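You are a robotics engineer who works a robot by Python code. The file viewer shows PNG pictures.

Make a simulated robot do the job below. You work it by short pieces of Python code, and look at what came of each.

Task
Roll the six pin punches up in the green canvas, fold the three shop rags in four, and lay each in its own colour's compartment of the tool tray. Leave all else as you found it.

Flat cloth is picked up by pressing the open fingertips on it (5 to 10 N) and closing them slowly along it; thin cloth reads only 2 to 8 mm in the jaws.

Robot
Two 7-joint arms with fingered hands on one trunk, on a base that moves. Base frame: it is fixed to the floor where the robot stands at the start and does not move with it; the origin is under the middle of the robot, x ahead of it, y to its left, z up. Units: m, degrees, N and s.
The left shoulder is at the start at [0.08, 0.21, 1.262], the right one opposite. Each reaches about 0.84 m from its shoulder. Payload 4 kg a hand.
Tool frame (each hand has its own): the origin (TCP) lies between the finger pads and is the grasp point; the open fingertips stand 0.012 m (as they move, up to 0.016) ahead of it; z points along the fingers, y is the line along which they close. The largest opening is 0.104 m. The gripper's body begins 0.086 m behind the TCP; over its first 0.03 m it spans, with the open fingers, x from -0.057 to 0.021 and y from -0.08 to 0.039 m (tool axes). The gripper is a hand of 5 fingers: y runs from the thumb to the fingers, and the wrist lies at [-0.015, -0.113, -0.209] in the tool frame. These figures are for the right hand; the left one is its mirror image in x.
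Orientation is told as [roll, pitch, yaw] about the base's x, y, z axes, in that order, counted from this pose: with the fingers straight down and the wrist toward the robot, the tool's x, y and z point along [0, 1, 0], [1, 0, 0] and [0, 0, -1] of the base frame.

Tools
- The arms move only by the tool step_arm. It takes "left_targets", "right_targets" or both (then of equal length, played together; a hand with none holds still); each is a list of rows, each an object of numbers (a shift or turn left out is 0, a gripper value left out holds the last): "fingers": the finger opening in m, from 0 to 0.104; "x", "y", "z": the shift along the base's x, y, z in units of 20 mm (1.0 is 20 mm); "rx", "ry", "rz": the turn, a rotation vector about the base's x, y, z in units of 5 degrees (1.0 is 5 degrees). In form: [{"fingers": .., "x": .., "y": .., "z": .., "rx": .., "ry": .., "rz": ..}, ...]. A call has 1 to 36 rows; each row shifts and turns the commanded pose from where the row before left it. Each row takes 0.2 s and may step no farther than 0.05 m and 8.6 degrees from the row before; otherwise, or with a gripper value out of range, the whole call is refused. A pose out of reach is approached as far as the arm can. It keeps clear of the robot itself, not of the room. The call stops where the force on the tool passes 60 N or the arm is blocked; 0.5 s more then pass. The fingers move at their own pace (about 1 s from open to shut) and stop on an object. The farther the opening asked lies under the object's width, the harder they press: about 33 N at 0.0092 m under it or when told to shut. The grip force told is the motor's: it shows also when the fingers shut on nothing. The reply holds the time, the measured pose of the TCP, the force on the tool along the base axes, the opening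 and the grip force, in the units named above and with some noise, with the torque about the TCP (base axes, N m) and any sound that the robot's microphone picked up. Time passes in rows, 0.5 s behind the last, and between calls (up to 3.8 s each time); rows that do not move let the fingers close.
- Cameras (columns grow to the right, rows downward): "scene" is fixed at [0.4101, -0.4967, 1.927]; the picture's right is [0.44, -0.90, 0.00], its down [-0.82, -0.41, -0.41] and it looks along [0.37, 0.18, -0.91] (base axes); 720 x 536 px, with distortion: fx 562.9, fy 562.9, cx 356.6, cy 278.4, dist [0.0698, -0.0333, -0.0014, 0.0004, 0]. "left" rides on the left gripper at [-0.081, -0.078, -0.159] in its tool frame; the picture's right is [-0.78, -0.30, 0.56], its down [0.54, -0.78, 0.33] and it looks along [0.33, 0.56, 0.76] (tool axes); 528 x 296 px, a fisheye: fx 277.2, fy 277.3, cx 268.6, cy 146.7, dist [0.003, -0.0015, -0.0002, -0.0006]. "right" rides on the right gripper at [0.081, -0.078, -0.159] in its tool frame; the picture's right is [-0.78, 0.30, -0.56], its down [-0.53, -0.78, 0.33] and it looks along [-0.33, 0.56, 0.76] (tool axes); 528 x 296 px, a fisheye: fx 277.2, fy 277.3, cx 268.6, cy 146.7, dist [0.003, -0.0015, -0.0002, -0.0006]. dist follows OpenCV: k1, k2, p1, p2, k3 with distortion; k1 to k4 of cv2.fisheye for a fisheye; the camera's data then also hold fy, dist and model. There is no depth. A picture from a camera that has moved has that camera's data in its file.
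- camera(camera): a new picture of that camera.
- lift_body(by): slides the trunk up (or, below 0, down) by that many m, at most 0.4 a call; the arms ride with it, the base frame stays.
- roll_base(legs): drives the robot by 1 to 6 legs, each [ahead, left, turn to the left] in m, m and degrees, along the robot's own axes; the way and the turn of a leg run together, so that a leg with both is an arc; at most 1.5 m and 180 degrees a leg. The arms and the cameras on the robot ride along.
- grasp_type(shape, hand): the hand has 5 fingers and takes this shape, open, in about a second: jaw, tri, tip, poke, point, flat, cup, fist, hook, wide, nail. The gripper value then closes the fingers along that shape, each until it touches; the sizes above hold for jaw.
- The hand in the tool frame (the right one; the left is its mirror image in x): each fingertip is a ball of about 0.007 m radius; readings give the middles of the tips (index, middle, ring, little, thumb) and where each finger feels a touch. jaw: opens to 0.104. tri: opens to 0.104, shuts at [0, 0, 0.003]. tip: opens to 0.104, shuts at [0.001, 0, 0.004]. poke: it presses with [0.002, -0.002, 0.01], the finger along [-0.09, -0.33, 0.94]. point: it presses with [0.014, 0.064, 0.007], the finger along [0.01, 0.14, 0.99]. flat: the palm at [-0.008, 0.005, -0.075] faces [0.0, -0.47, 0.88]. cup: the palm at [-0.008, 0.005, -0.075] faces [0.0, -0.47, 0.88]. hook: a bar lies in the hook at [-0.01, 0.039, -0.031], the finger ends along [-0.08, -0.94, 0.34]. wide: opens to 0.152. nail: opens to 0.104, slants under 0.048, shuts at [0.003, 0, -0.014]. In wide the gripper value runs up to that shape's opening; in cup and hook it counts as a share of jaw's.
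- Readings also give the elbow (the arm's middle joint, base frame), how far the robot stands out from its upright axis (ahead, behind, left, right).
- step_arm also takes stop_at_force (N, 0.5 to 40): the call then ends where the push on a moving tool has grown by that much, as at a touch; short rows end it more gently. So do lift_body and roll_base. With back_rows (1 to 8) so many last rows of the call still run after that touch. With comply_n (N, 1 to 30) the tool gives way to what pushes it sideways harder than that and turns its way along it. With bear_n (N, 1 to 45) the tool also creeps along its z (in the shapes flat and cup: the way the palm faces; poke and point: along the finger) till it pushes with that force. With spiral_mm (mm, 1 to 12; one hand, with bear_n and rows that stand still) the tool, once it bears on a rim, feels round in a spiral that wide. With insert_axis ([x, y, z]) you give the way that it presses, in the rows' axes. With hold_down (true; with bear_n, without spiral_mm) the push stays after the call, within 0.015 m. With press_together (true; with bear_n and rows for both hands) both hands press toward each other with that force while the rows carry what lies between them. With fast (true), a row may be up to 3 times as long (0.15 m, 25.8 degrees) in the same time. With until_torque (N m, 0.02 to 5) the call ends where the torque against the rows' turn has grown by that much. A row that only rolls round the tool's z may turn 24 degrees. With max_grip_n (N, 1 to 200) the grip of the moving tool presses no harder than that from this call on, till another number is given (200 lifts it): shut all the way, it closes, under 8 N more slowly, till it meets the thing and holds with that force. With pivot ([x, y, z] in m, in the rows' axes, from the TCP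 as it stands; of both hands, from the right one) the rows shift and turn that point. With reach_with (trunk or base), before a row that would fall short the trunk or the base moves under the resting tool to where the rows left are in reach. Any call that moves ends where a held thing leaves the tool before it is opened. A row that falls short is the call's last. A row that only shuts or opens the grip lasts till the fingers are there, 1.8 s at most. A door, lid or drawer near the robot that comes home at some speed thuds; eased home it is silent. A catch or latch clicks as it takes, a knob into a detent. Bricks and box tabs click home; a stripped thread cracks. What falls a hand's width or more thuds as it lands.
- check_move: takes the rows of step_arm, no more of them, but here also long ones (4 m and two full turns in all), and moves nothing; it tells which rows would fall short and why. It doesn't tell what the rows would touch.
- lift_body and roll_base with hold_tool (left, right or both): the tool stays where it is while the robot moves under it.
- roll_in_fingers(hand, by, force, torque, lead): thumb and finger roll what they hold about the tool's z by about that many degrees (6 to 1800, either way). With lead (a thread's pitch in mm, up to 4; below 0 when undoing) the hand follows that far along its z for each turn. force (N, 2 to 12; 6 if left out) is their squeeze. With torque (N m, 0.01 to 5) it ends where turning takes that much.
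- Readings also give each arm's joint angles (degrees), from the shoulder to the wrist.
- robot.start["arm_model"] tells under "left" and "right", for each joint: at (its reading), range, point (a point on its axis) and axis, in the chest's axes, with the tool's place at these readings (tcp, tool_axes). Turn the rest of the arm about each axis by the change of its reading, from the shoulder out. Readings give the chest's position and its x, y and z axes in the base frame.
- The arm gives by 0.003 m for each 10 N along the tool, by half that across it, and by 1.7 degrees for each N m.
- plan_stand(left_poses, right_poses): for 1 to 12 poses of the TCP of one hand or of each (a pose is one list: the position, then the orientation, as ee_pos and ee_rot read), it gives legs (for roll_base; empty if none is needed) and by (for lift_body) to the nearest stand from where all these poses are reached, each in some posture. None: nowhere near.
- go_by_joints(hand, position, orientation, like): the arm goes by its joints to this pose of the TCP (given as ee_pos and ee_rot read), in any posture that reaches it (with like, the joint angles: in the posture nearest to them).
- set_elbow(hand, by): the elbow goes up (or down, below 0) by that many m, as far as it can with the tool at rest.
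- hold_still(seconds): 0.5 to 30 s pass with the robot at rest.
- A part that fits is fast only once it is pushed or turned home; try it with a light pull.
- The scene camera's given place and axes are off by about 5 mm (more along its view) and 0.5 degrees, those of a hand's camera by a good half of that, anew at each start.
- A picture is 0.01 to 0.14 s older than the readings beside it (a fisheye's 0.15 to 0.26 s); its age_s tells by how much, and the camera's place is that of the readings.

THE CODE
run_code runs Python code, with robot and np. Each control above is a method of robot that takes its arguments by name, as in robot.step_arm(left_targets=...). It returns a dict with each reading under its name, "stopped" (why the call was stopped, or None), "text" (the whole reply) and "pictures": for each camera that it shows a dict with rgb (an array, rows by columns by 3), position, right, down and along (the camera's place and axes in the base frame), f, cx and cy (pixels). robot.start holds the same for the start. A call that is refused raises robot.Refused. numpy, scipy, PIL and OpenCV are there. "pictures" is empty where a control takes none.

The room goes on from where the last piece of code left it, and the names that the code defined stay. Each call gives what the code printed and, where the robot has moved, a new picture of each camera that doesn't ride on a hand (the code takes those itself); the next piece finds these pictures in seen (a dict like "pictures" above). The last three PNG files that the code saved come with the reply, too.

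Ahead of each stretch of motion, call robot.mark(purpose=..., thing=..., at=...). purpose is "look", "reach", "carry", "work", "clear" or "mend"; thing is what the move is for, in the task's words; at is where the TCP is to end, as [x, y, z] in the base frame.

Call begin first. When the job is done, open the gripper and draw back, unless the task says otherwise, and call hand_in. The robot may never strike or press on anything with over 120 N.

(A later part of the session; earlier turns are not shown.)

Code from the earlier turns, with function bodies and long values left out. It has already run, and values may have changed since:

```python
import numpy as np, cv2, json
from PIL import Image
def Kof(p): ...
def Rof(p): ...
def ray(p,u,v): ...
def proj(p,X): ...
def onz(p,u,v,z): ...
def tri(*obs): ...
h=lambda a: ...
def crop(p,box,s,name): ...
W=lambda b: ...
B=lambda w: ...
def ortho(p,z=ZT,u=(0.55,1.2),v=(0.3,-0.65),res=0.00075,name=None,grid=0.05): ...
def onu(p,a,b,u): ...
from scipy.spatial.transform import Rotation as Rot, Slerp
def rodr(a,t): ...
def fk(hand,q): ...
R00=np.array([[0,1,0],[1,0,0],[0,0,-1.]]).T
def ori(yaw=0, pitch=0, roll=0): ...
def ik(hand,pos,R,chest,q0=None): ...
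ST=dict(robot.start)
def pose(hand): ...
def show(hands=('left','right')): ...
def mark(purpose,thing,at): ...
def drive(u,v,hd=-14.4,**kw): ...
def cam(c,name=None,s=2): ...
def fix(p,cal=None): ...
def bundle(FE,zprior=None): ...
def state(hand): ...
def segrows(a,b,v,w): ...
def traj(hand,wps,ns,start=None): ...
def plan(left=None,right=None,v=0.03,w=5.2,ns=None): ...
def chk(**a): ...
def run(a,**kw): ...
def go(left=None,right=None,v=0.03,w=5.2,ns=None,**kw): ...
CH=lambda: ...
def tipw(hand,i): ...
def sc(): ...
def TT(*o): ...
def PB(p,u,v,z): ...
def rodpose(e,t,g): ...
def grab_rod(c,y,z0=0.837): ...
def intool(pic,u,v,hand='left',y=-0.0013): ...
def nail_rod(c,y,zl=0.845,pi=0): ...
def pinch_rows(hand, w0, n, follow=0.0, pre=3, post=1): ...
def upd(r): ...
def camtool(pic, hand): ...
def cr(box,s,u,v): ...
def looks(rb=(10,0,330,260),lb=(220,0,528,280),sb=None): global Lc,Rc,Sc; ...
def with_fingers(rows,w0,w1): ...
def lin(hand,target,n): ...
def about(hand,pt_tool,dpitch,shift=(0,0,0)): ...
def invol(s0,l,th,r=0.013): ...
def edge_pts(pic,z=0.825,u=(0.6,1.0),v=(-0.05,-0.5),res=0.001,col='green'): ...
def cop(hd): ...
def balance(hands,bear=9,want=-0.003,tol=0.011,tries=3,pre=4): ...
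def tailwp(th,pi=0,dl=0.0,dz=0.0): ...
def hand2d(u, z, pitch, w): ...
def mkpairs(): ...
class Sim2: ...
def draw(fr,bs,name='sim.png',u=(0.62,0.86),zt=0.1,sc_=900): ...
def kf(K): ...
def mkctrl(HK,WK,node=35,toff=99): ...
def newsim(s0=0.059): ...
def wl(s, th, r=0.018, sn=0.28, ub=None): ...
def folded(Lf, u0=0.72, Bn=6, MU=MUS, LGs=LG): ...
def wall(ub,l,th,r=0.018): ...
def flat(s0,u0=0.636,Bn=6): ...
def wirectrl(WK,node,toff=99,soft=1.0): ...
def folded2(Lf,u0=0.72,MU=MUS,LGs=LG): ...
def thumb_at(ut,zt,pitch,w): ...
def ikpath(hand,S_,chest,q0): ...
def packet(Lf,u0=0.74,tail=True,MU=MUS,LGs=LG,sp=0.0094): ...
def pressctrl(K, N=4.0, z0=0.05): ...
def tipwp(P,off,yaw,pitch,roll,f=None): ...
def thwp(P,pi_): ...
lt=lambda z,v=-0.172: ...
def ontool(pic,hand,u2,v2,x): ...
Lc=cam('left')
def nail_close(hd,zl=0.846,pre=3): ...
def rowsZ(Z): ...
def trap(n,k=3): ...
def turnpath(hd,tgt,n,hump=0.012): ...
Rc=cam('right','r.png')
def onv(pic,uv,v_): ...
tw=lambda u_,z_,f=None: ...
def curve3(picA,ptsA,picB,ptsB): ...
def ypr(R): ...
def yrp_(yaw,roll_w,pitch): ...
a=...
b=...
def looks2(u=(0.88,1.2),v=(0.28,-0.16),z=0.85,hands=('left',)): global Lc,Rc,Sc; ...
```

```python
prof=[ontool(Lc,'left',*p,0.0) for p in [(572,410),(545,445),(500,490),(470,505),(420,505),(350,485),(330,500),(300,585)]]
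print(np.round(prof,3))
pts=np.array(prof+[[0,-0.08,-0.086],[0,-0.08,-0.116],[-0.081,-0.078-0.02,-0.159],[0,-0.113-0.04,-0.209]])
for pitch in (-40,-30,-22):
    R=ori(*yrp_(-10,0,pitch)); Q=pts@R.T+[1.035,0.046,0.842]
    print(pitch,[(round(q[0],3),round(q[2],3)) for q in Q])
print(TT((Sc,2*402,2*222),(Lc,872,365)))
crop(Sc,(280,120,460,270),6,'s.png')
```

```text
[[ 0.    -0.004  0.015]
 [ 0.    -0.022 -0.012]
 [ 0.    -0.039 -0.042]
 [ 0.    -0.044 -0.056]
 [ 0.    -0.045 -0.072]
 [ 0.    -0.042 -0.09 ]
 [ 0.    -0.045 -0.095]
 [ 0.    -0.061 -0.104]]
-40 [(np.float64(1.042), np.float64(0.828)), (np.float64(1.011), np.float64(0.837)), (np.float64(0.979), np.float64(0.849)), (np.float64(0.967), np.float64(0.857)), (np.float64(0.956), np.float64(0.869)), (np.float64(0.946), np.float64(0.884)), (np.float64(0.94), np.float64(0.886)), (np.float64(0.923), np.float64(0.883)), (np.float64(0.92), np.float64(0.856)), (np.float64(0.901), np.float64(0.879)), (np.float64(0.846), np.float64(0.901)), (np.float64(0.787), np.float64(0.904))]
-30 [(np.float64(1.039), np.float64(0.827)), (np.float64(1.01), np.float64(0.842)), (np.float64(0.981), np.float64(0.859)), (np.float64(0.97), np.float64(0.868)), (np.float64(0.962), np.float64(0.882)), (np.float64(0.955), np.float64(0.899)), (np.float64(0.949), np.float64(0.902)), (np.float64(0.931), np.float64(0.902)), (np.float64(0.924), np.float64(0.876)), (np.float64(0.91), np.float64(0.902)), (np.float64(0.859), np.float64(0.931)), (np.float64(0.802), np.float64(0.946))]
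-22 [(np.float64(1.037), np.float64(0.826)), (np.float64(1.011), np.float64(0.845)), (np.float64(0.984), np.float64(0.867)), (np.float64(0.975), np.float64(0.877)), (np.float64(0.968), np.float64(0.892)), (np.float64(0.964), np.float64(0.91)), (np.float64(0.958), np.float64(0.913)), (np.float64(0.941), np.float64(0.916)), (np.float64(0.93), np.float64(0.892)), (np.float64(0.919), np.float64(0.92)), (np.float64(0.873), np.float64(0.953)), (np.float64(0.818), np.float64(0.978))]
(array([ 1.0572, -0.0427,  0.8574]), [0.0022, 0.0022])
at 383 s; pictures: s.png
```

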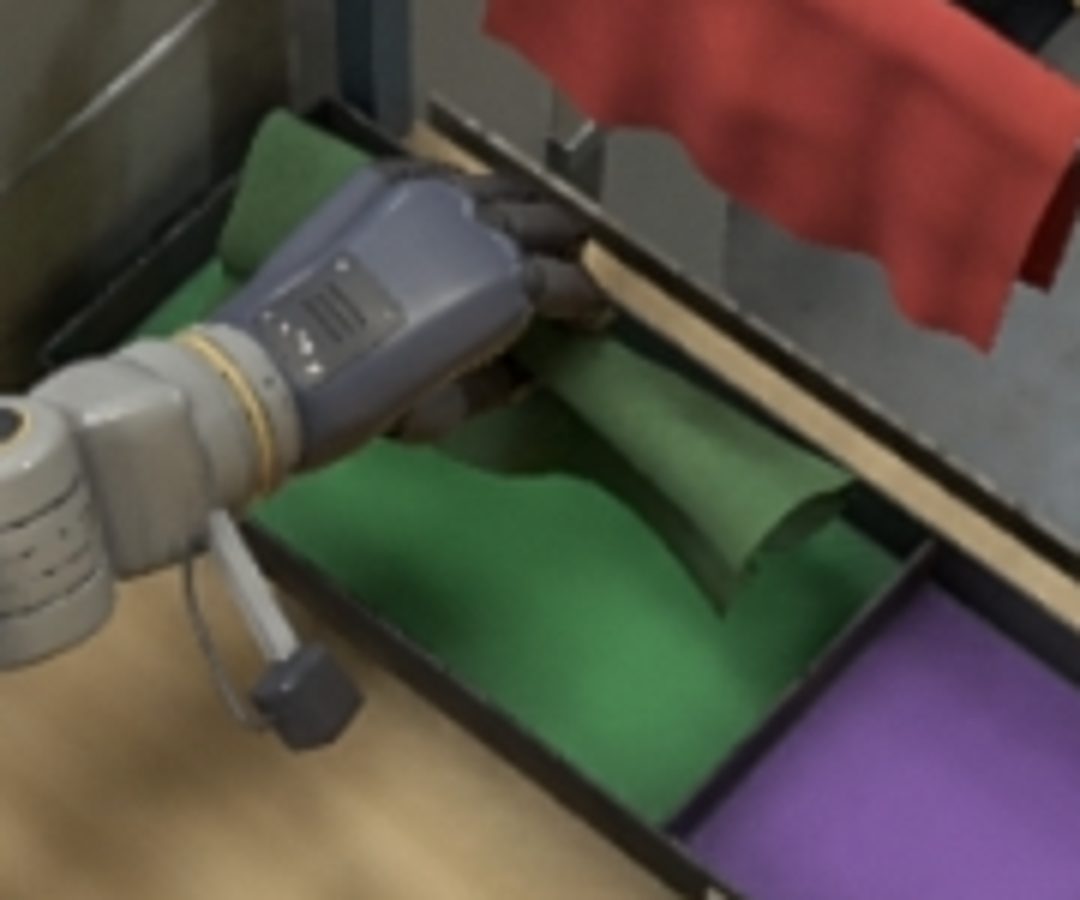

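```python
mark('work','canvas roll: roll it onto its tail in the green compartment',(1.03,0.046,0.846))
a=plan(left=[(1.090,0.047,0.908,*yrp_(-10,3.5,-43)),(1.085,0.046,0.886,*yrp_(-10,3,-43)),(1.068,0.046,0.872,*yrp_(-10,2.5,-41)),(1.049,0.046,0.859,*yrp_(-9,2,-36))],ns=[4,3,3,3])
chk(**a)
r=run(a,stop_at_force=15); show(['left']); looks2(z=0.85); crop(Sc,(280,120,460,270),6,'s.png')
```

```text
13 rows: every row is in reach
left fingertips at the last pose, as now bent (base frame): [[1.035, -0.227, 0.861], [1.037, -0.208, 0.859], [1.041, -0.192, 0.863], [1.044, -0.177, 0.874], [1.024, -0.217, 0.855]]
  | left joints allow a turn about the tool's z of: [70.0, -120.0]
left p [1.0486 0.0481 0.8601] ypr [-10.3 -36.5   2.4] F [ 1.4 -0.3  1.4] M [ 0.05 -0.09 -0.02] w 0.0049 g 32.0 q [  6  26  -7  37 -38  14  36] elb [0.56 0.09 1.08]
t 387.2 stopped None chest [ 0.3708 -0.1364  1.362 ]
at 388 s; pictures: scene, l.png, o2.png, s.png
```

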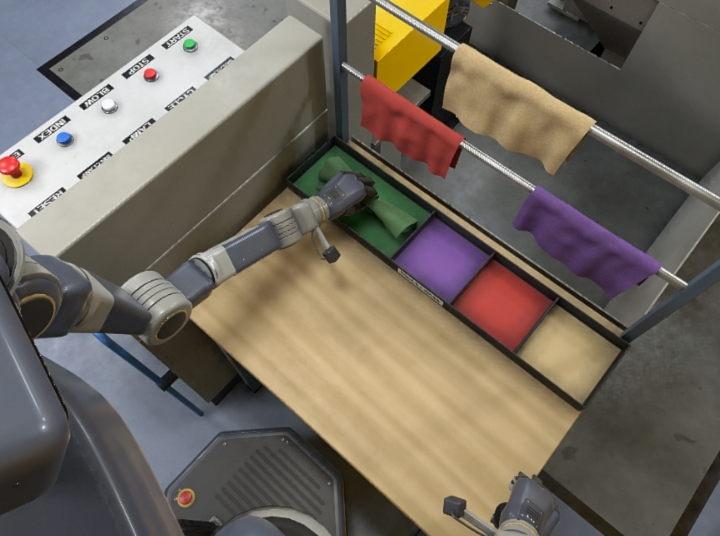

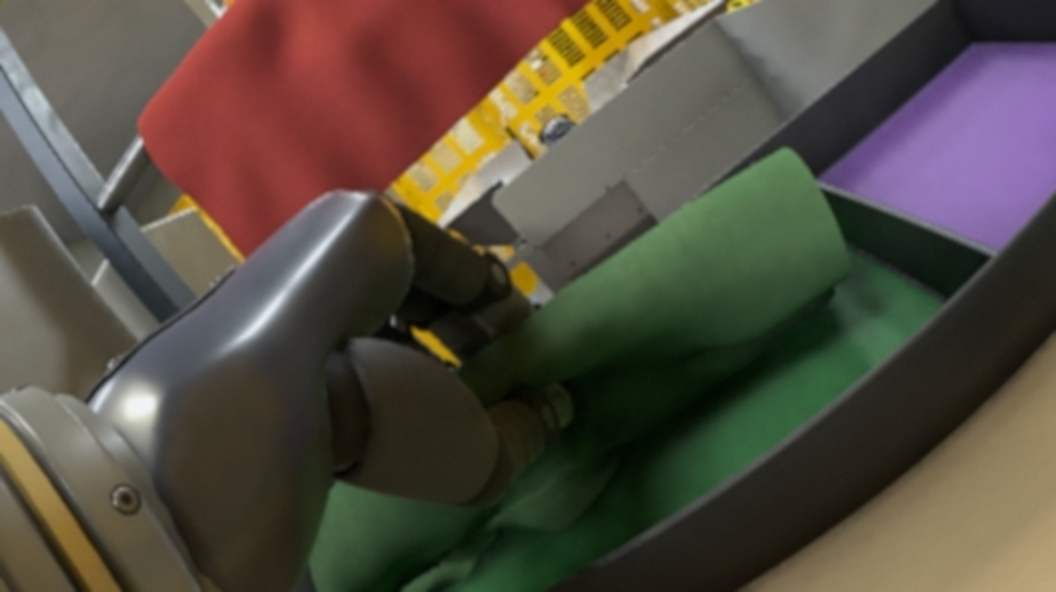

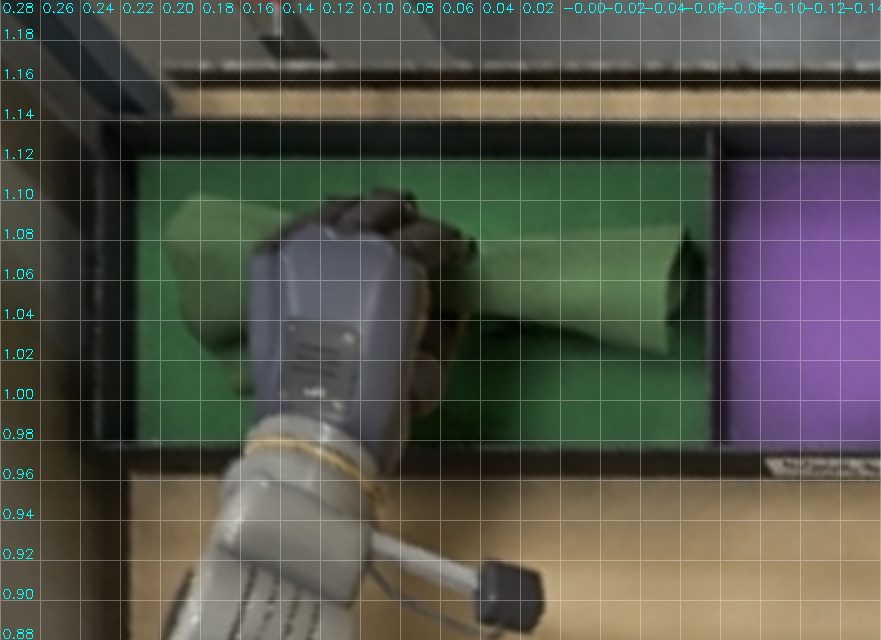

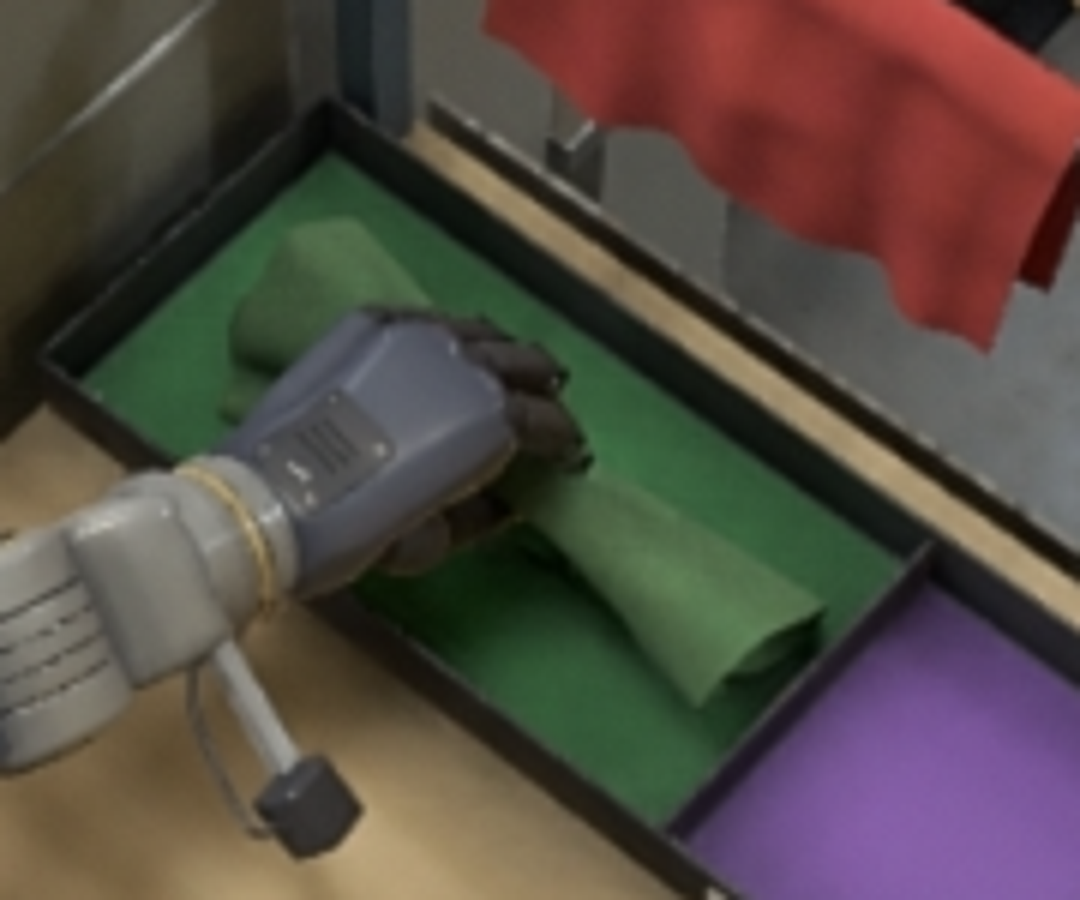

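```python
def enh(pic,box,s,name,g=0.6,lo=5,hi=150):
    im=pic['rgb'][box[1]:box[3],box[0]:box[2]].astype(float)
    im=(np.clip((im-lo)/(hi-lo),0,1)**g*255).astype(np.uint8)
    Image.fromarray(im).resize((im.shape[1]*s,im.shape[0]*s),Image.BICUBIC).save(name)
acc=np.mean([cam('left')['rgb'].astype(float) for _ in range(4)],0)
enh(dict(rgb=acc),(140,120,460,296),4,'l.png',g=0.8,hi=110)
```

```text
at 388 s; pictures: l.png
```

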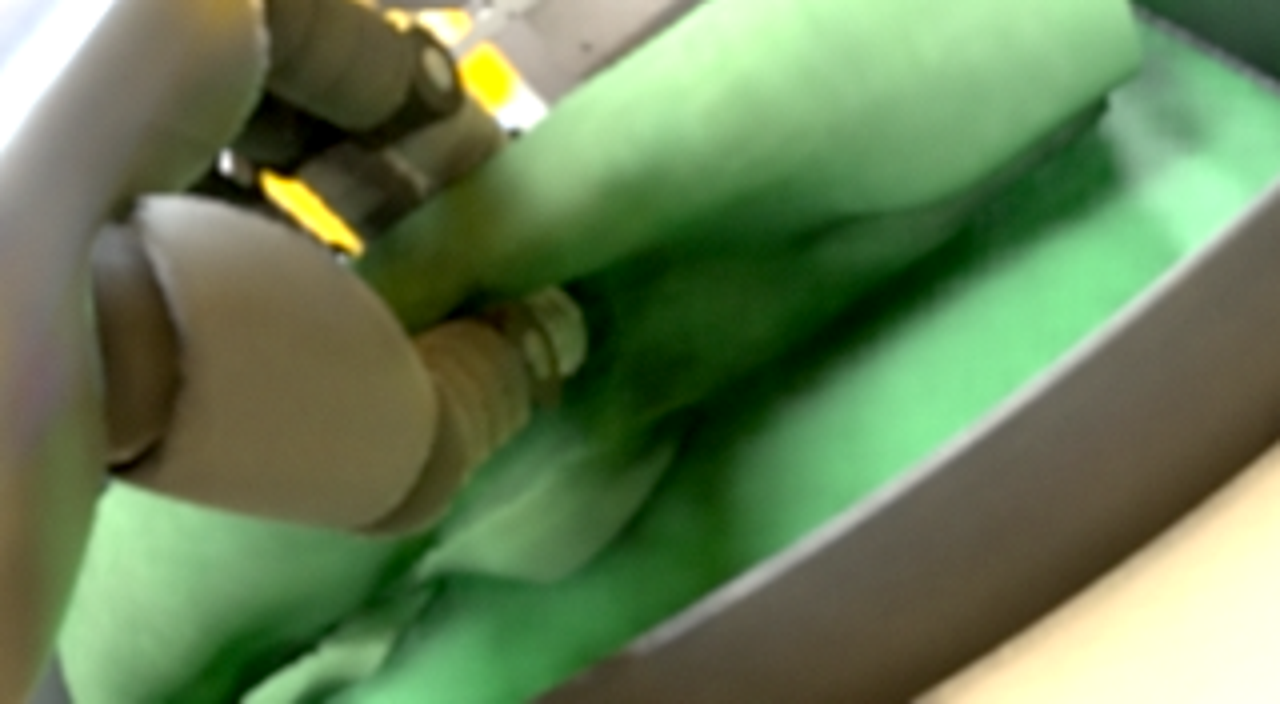

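```python
a=plan(left=[(1.034,0.047,0.856,*yrp_(-9,1.5,-30)),(1.020,0.047,0.849,*yrp_(-8,1,-22))],ns=[3,3])
r=run(a,stop_at_force=10); show(['left']); looks2(z=0.85); crop(Sc,(280,120,460,270),6,'s.png')
acc=np.mean([cam('left')['rgb'].astype(float) for _ in range(4)],0)
enh(dict(rgb=acc),(140,60,480,296),3,'l.png',g=0.8,hi=110)
```

```text
STOPPED: stopped in row 6 (left hand): the arm was blocked (forearm on something outside); the commanded pose is now the measured one
left p [1.0234 0.0439 0.854 ] ypr [ -8.7 -24.2   1.2] F [3.6 0.7 0.9] M [ 0.04 -0.15  0.03] w 0.0048 g 32.0 q [ 35  35 -76  48 -34 -10  76] elb [0.58 0.19 1.12]
t 389.6 stopped stopped in row 6 (left hand): the arm was blocked (forearm on something outside); the commanded pose is now the measured one chest [ 0.3714 -0.1383  1.3642]
at 390 s; pictures: scene, o2.png, s.png, l.png
```

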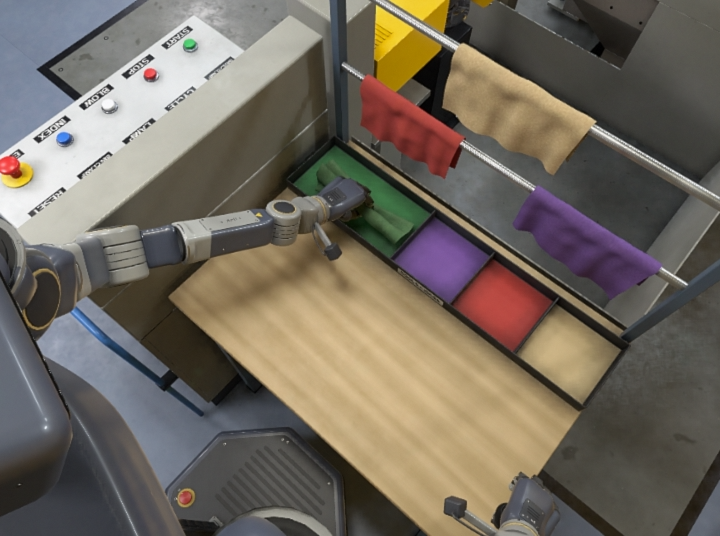

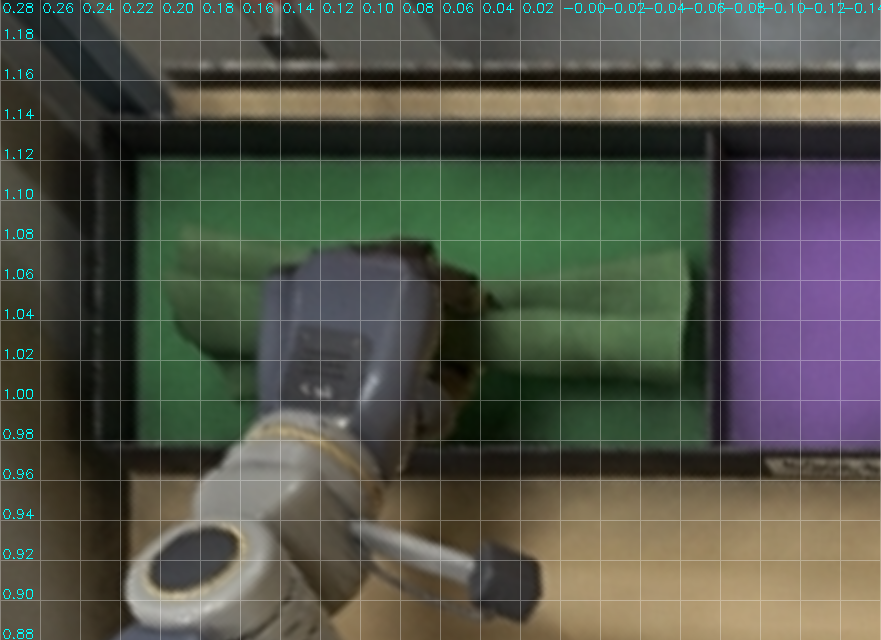

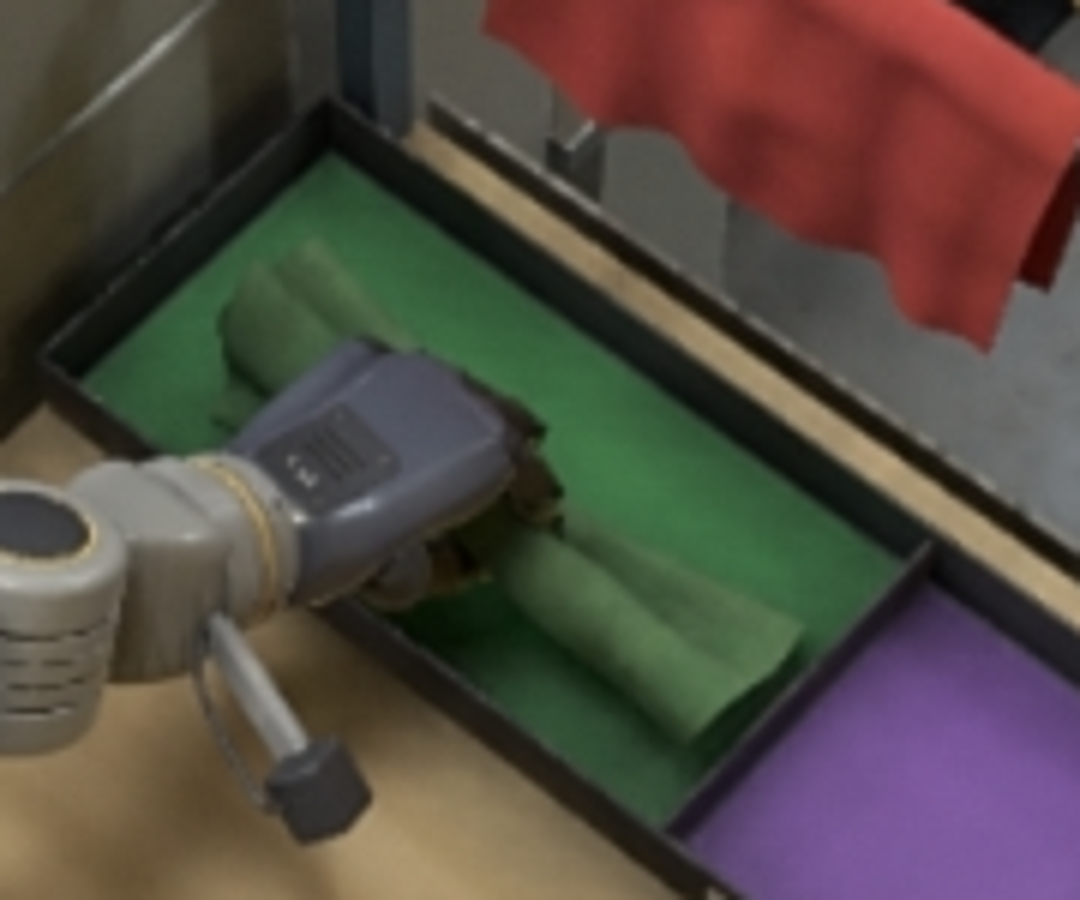

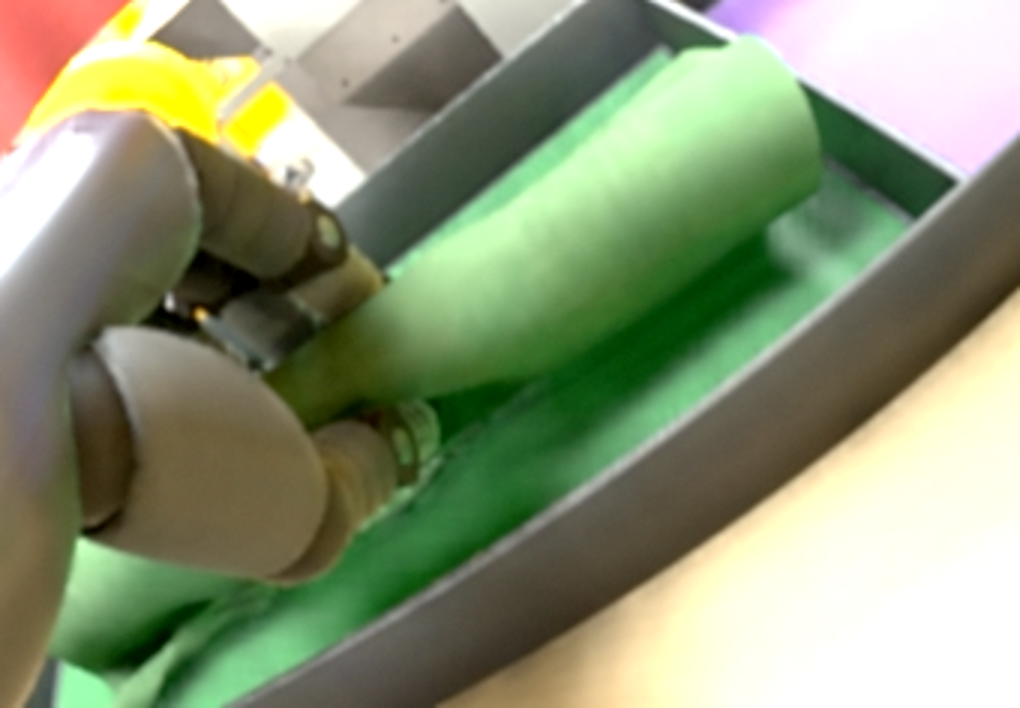

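```python
mark('mend','left elbow clear of the cabinet',state('left')[:3])
r=upd(robot.set_elbow(hand='left',by=-0.05)); print(r['text'][:300]); show(['left'])
```

```text
clock: 391.7
left_ee_pos: [1.0018, -0.2121, 0.8542]
left_ee_rot: [1.1, -24.2, -23.2]
left_wrist_force: [2.4, -0.5, 1.3]
left_moment: [-0.02, -0.12, -0.01]
left_gripper_width: 0.0048
left_grasp_force: 31.6
left_shape: jaw
left_fingertips: [[-0.0083, 0.0112, 0.004], [0.0103, 0.0064, 0.001], [0.0269, 0
left p [1.0231 0.0437 0.8542] ypr [ -8.8 -24.2   1.1] F [2.4 0.1 1.3] M [ 0.01 -0.12 -0.01] w 0.0048 g 31.6 q [ 12  23 -18  48  35 -10 -31] elb [0.55 0.1  1.08]
t 391.7 stopped None chest [ 0.3717 -0.1371  1.3643]
at 392 s; pictures: scene
```

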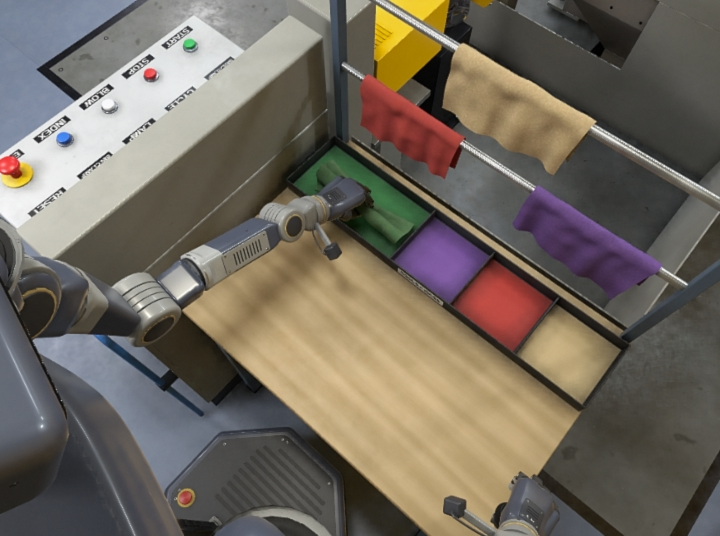

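```python
mark('work','canvas roll: lay it down in the green compartment',(1.011,0.044,0.847))
a=plan(left=[(1.011,0.044,0.847,-8.5,-14,0.5)],ns=[4])
r=run(a,stop_at_force=10); show(['left'])
if not r['stopped']:
    mark('clear','canvas roll',(1.0,0.03,0.93))
    rows=[dict(fingers=0.012),dict(fingers=0.02,z=0.1),dict(fingers=0.028,z=0.2)]
    s=state('left')
    rows+=[dict(z=0.4,fingers=0.034),dict(z=0.7),dict(z=0.9)]
    r=run({'left_targets':rows}); show(['left'])
looks2(z=0.84); crop(Sc,(280,120,460,270),6,'s.png')
```

```text
| left_touch: [[-0.0048, 0.0131, 0.012], -, -, -, -] | left joints allow a turn about the tool's z of: [60.0, 0.0] | stops so far: 1
left p [1.0176 0.0453 0.8521] ypr [ -8.2 -15.1   0.5] F [ 6.8 -0.4  7.3] M [-0.08 -0.37 -0.03] w 0.0047 g 31.4 q [  6  25  -8  50  18 -23 -18] elb [0.56 0.09 1.09]
t 393.1 stopped None chest [ 0.3716 -0.1375  1.3643]
  | left joints allow a turn about the tool's z of: [80.0, -110.0] | stops so far: 1
left p [1.0135 0.0441 0.8907] ypr [ -8.3 -13.9   0.5] F [ 0.2 -0.3  0. ] M [-0.03  0.    0.01] w 0.0357 g 0.1 q [  6  24  -7  59  13 -33 -14] elb [0.55 0.09 1.08]
t 396.6 stopped None chest [ 0.3715 -0.1369  1.3642]
at 397 s; pictures: scene, l.png, o2.png, s.png
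```

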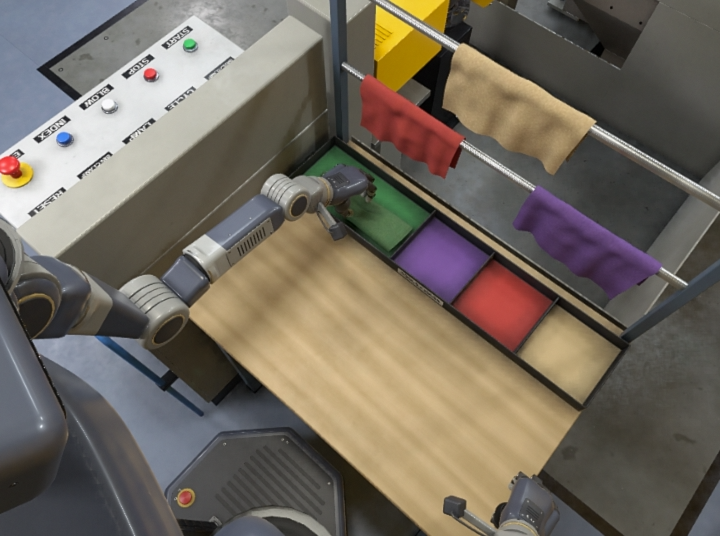

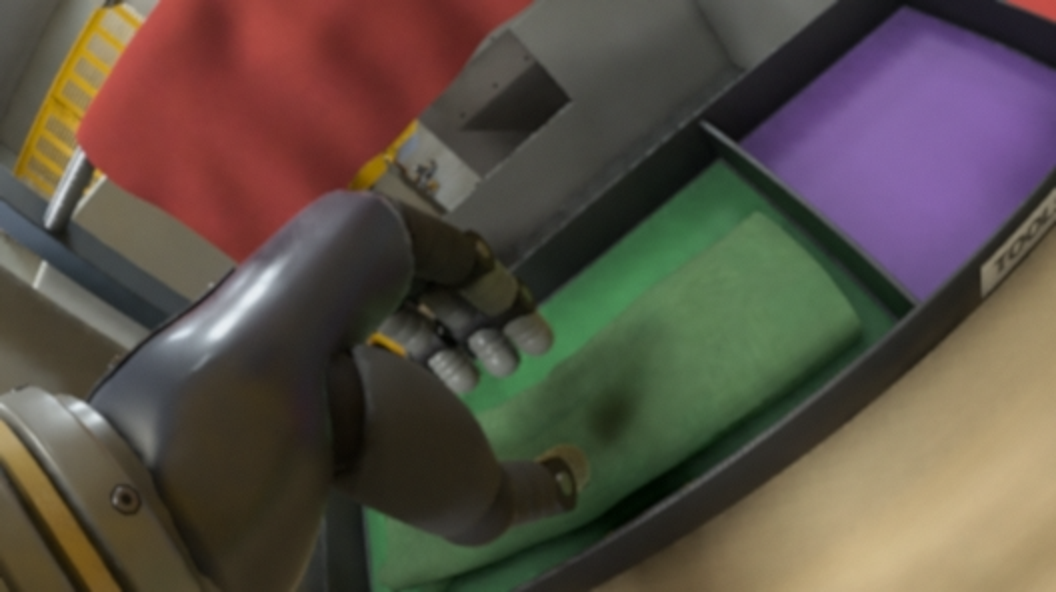

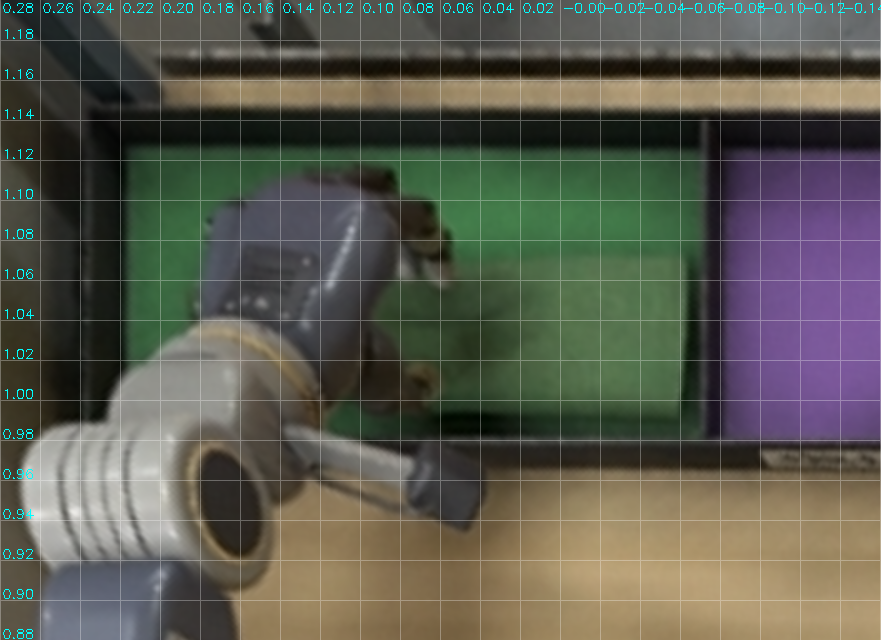

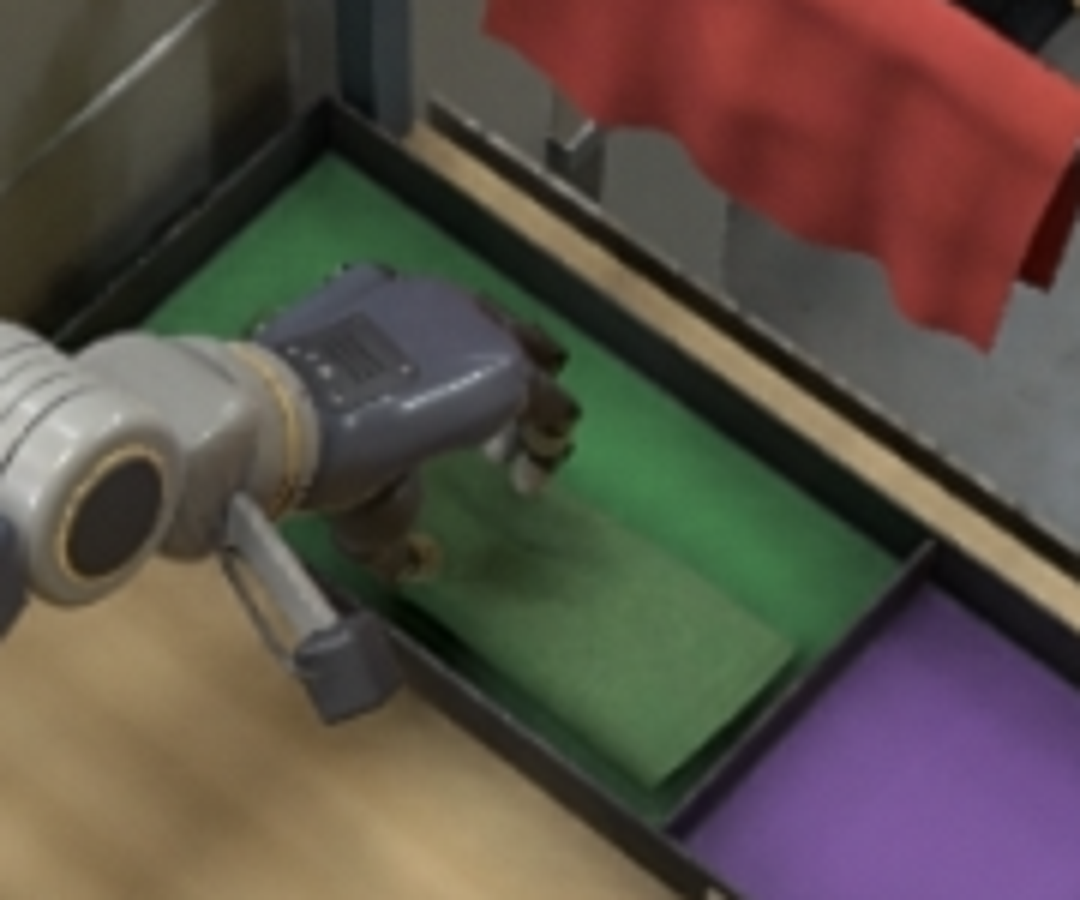

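```python
acc=np.mean([cam('scene')['rgb'].astype(float) for _ in range(4)],0).astype(np.uint8)
S4=dict(Sc);S4['rgb']=acc
bt=(420,20,620,190);crop(S4,bt,6,'t.png')
br=(335,55,485,195);crop(S4,br,7,'rd.png')
bp=(495,165,695,310);crop(S4,bp,6,'p.png')
print(B(fix(Sc)['position']))
```

```text
[ 0.5203 -0.3717  1.9254]
at 397 s; pictures: t.png, rd.png, p.png
```

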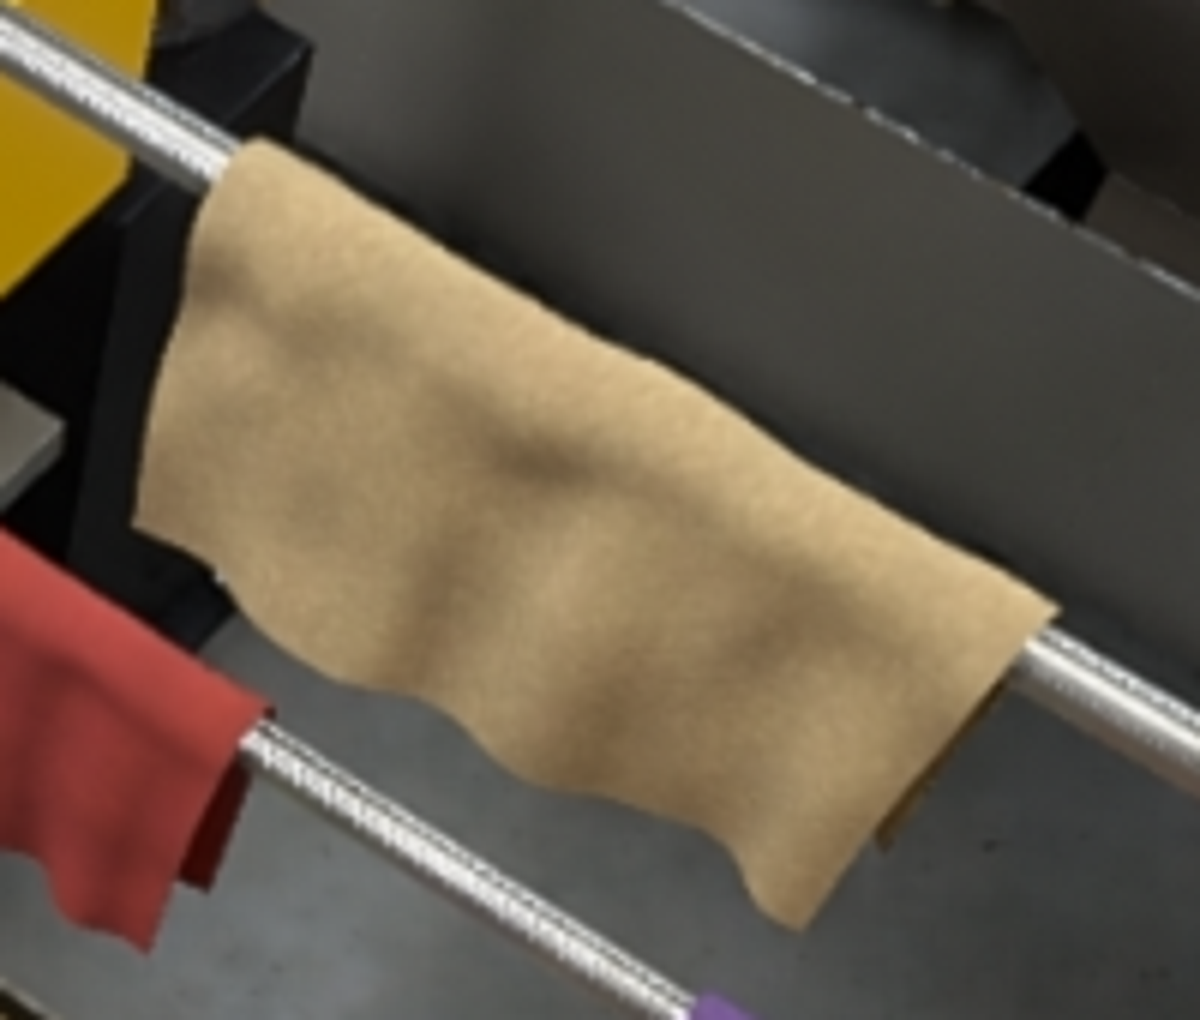

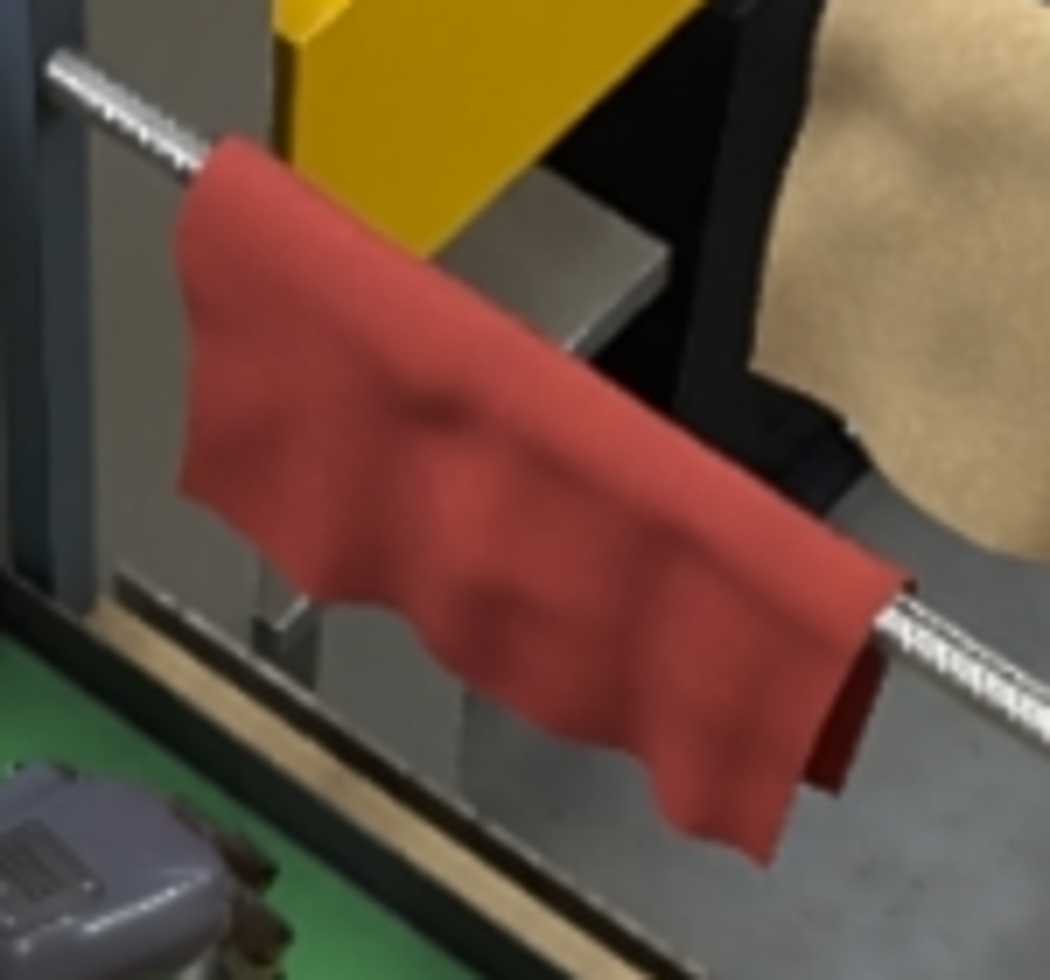

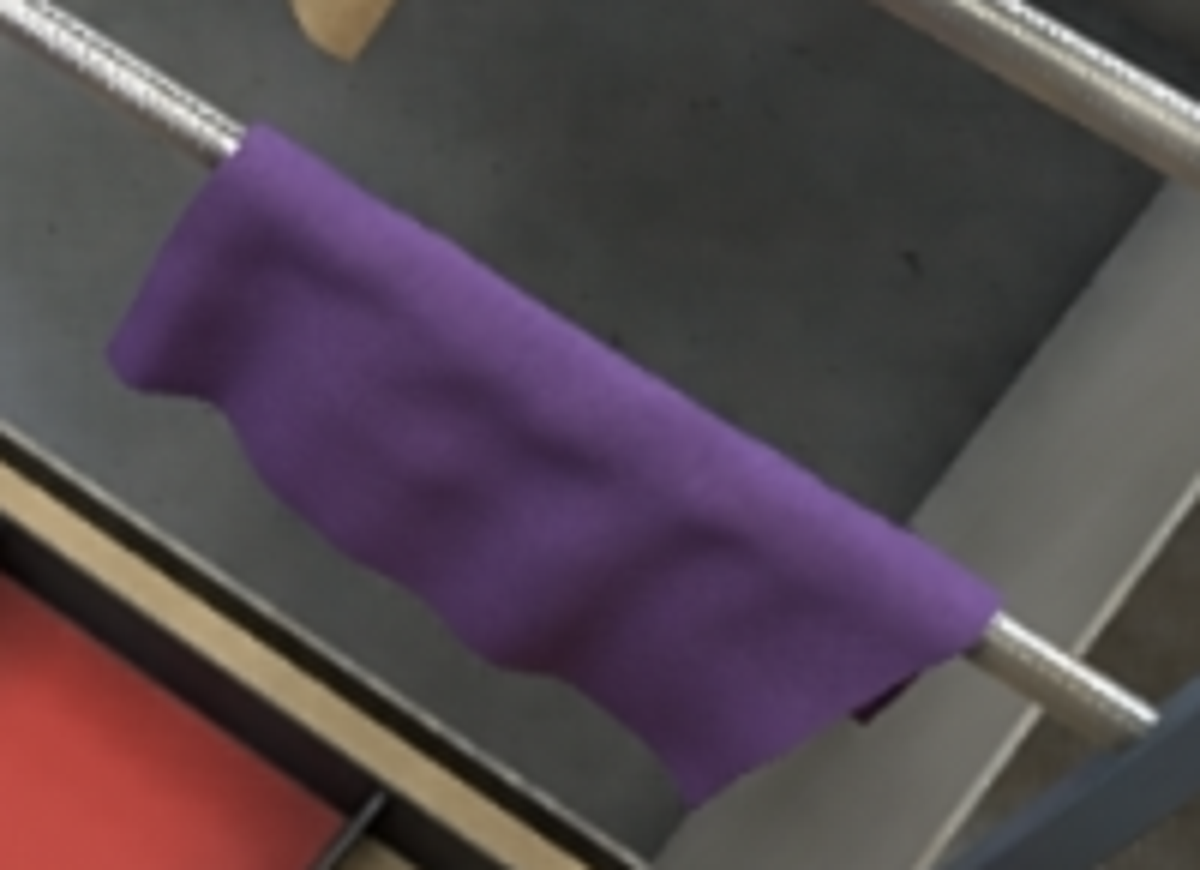

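```python
def SU(box,s,x,y,u): 
    a_,b_=cr(box,s,x,y); return onu(fix(S4),h(a_),h(b_),u)
for nm,bx,s,P in [('tan',bt,6,dict(topL=(228,170),topR=(1030,650),frontL=(135,525),frontR=(800,930),backR=(885,852),rail1=(100,85),rail2=(1150,730))),
                  ('red',br,7,dict(topL=(200,165),topR=(893,617),frontL=(180,490),frontR=(768,865),backR=(835,797),rail1=(100,100),rail2=(1020,707))),
                  ('pur',bp,6,dict(topL=(232,148),topR=(985,637),frontL=(110,355),frontR=(695,808),backR=(866,724),rail1=(100,68),rail2=(1100,700)))]:
    print(nm)
    for k,(x,y) in P.items():
        print('  ',k,[np.round(SU(bx,s,x,y,u),3) for u in (1.14,1.158,1.176)])
Lc=cam('left');Image.fromarray(Lc['rgb']).resize((1056,592),Image.BICUBIC).save('l.png')
```

```text
tan
   topL [array([ 1.14 , -0.044,  1.278]), array([ 1.158, -0.034,  1.259]), array([ 1.176, -0.025,  1.24 ])]
   topR [array([ 1.14 , -0.279,  1.278]), array([ 1.158, -0.276,  1.259]), array([ 1.176, -0.273,  1.24 ])]
   frontL [array([ 1.14 , -0.038,  1.144]), array([ 1.158, -0.029,  1.122]), array([ 1.176, -0.019,  1.099])]
   frontR [array([ 1.14 , -0.264,  1.151]), array([ 1.158, -0.26 ,  1.129]), array([ 1.176, -0.257,  1.106])]
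   backR [array([ 1.14 , -0.273,  1.194]), array([ 1.158, -0.27 ,  1.173]), array([ 1.176, -0.267,  1.152])]
   rail1 [array([ 1.14 , -0.002,  1.28 ]), array([1.158, 0.008, 1.261]), array([1.176, 0.019, 1.242])]
   rail2 [array([ 1.14 , -0.312,  1.275]), array([ 1.158, -0.31 ,  1.257]), array([ 1.176, -0.308,  1.238])]
red
   topL [array([1.14 , 0.143, 1.09 ]), array([1.158, 0.158, 1.066]), array([1.176, 0.173, 1.041])]
   topR [array([ 1.14 , -0.093,  1.092]), array([ 1.158, -0.085,  1.068]), array([ 1.176, -0.077,  1.044])]
   frontL [array([1.14 , 0.148, 0.952]), array([1.158, 0.164, 0.924]), array([1.176, 0.179, 0.896])]
   frontR [array([ 1.14 , -0.076,  0.965]), array([ 1.158, -0.068,  0.938]), array([ 1.176, -0.059,  0.91 ])]
   backR [array([ 1.14 , -0.091,  1.012]), array([ 1.158, -0.083,  0.985]), array([ 1.176, -0.075,  0.959])]
   rail1 [array([1.14 , 0.179, 1.089]), array([1.158, 0.195, 1.065]), array([1.176, 0.211, 1.041])]
   rail2 [array([ 1.14 , -0.134,  1.09 ]), array([ 1.158, -0.127,  1.066]), array([ 1.176, -0.121,  1.041])]
pur
   topL [array([ 1.14 , -0.246,  1.092]), array([ 1.158, -0.243,  1.068]), array([ 1.176, -0.239,  1.043])]
   topR [array([ 1.14 , -0.485,  1.09 ]), array([ 1.158, -0.488,  1.065]), array([ 1.176, -0.492,  1.041])]
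   frontL [array([ 1.14 , -0.242,  0.968]), array([ 1.158, -0.238,  0.941]), array([ 1.176, -0.235,  0.913])]
   frontR [array([ 1.14 , -0.467,  0.941]), array([ 1.158, -0.47 ,  0.912]), array([ 1.176, -0.473,  0.884])]
   backR [array([ 1.14 , -0.482,  1.027]), array([ 1.158, -0.485,  1.001]), array([ 1.176, -0.488,  0.975])]
   rail1 [array([ 1.14 , -0.201,  1.09 ]), array([ 1.158, -0.196,  1.065]), array([ 1.176, -0.191,  1.041])]
   rail2 [array([ 1.14 , -0.516,  1.093]), array([ 1.158, -0.52 ,  1.069]), array([ 1.176, -0.525,  1.045])]
at 397 s; pictures: l.png
```

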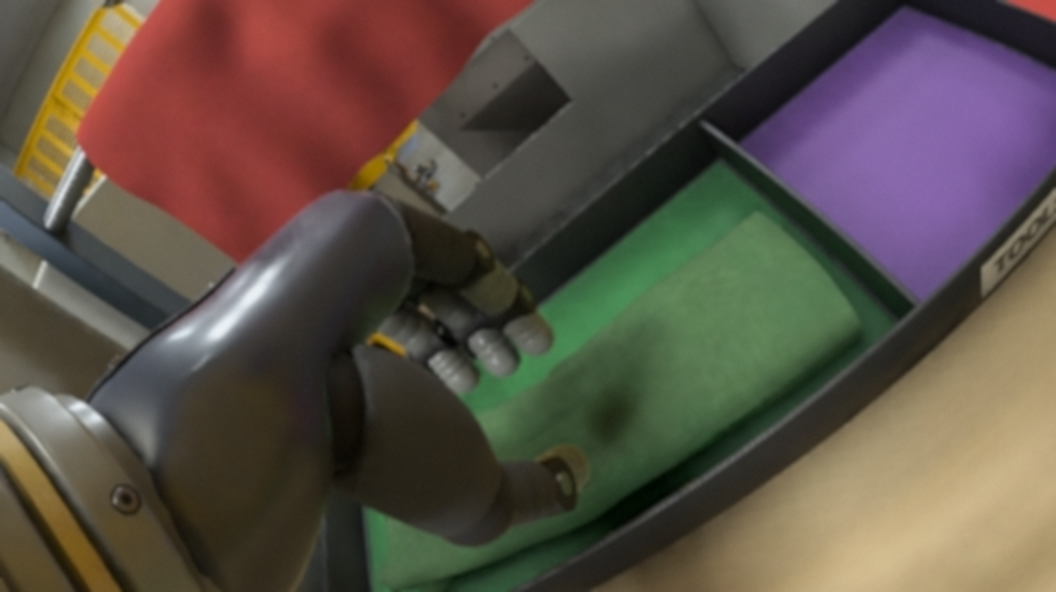

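```python
mark('reach','tan shop rag',(1.158,-0.155,1.258))
def preg(u,v,z,pitch,d):  # back off d along the fingers
    return (u-d*np.sin(np.radians(-pitch)),v,z+d*np.cos(np.radians(-pitch)))
P=-58
Lw=[(1.0,0.02,0.99,-5,-24,-1,0.05),(1.05,-0.04,1.22,0,-50,-3),(*preg(1.158,-0.051,1.258,P,0.06),0,P,-3)]
Rw=[(0.82,-0.45,0.99,0,-15,2,0.05),(1.02,-0.29,1.22,0,-48,3),(*preg(1.158,-0.259,1.258,P,0.06),0,P,3)]
a=plan(left=Lw,right=Rw,ns=[5,8,5]); chk(**a)
print(max(np.linalg.norm([r_.get('x',0),r_.get('y',0),r_.get('z',0)]) for k in a for r_ in a[k]))
for hd,w_ in (('left',Lw),('right',Rw)):
    for q,ep,er,pts in ikpath(hd,[x[:6] for x in w_],CH(),ST[hd+'_joint angles']): print(hd,np.round(q),round(ep,1),np.round(pts[3],3),np.round(pts[5],3))
```

```text
18 rows: every row is in reach
left fingertips at the last pose, as now bent (base frame): [[1.072, -0.333, 1.307], [1.076, -0.318, 1.306], [1.078, -0.301, 1.309], [1.074, -0.283, 1.316], [1.047, -0.321, 1.266]]
right fingertips at the last pose, as now bent (base frame): [[1.027, -0.525, 1.31], [1.023, -0.542, 1.31], [1.017, -0.557, 1.311], [1.004, -0.571, 1.319], [0.996, -0.524, 1.264]]
2.4369738081621923
left [  2.  17.  -6.  81.   4. -37.  -2.] 0.0 [0.521 0.078 1.072] [0.814 0.055 1.135]
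left [-12.  30.  -1.  91. -19. -36.  19.] 0.0 [0.579 0.046 1.095] [ 0.818 -0.014  1.267]
left [-13.  42.  -0.  79. -23. -28.  21.] 0.0 [0.632 0.031 1.13 ] [ 0.871 -0.025  1.304]
right [ -9.  -6.  38. 109.  30. -59. -31.] 0.0 [ 0.403 -0.341  1.068] [ 0.656 -0.472  1.162]
right [-30.  28.  32. 100.  -0. -40. -12.] 0.0 [ 0.554 -0.274  1.092] [ 0.789 -0.316  1.275]
right [-26.  44.  28.  81.  -3. -26. -15.] 0.0 [ 0.622 -0.251  1.138] [ 0.87  -0.285  1.304]
at 397 s; pictures: scene
```

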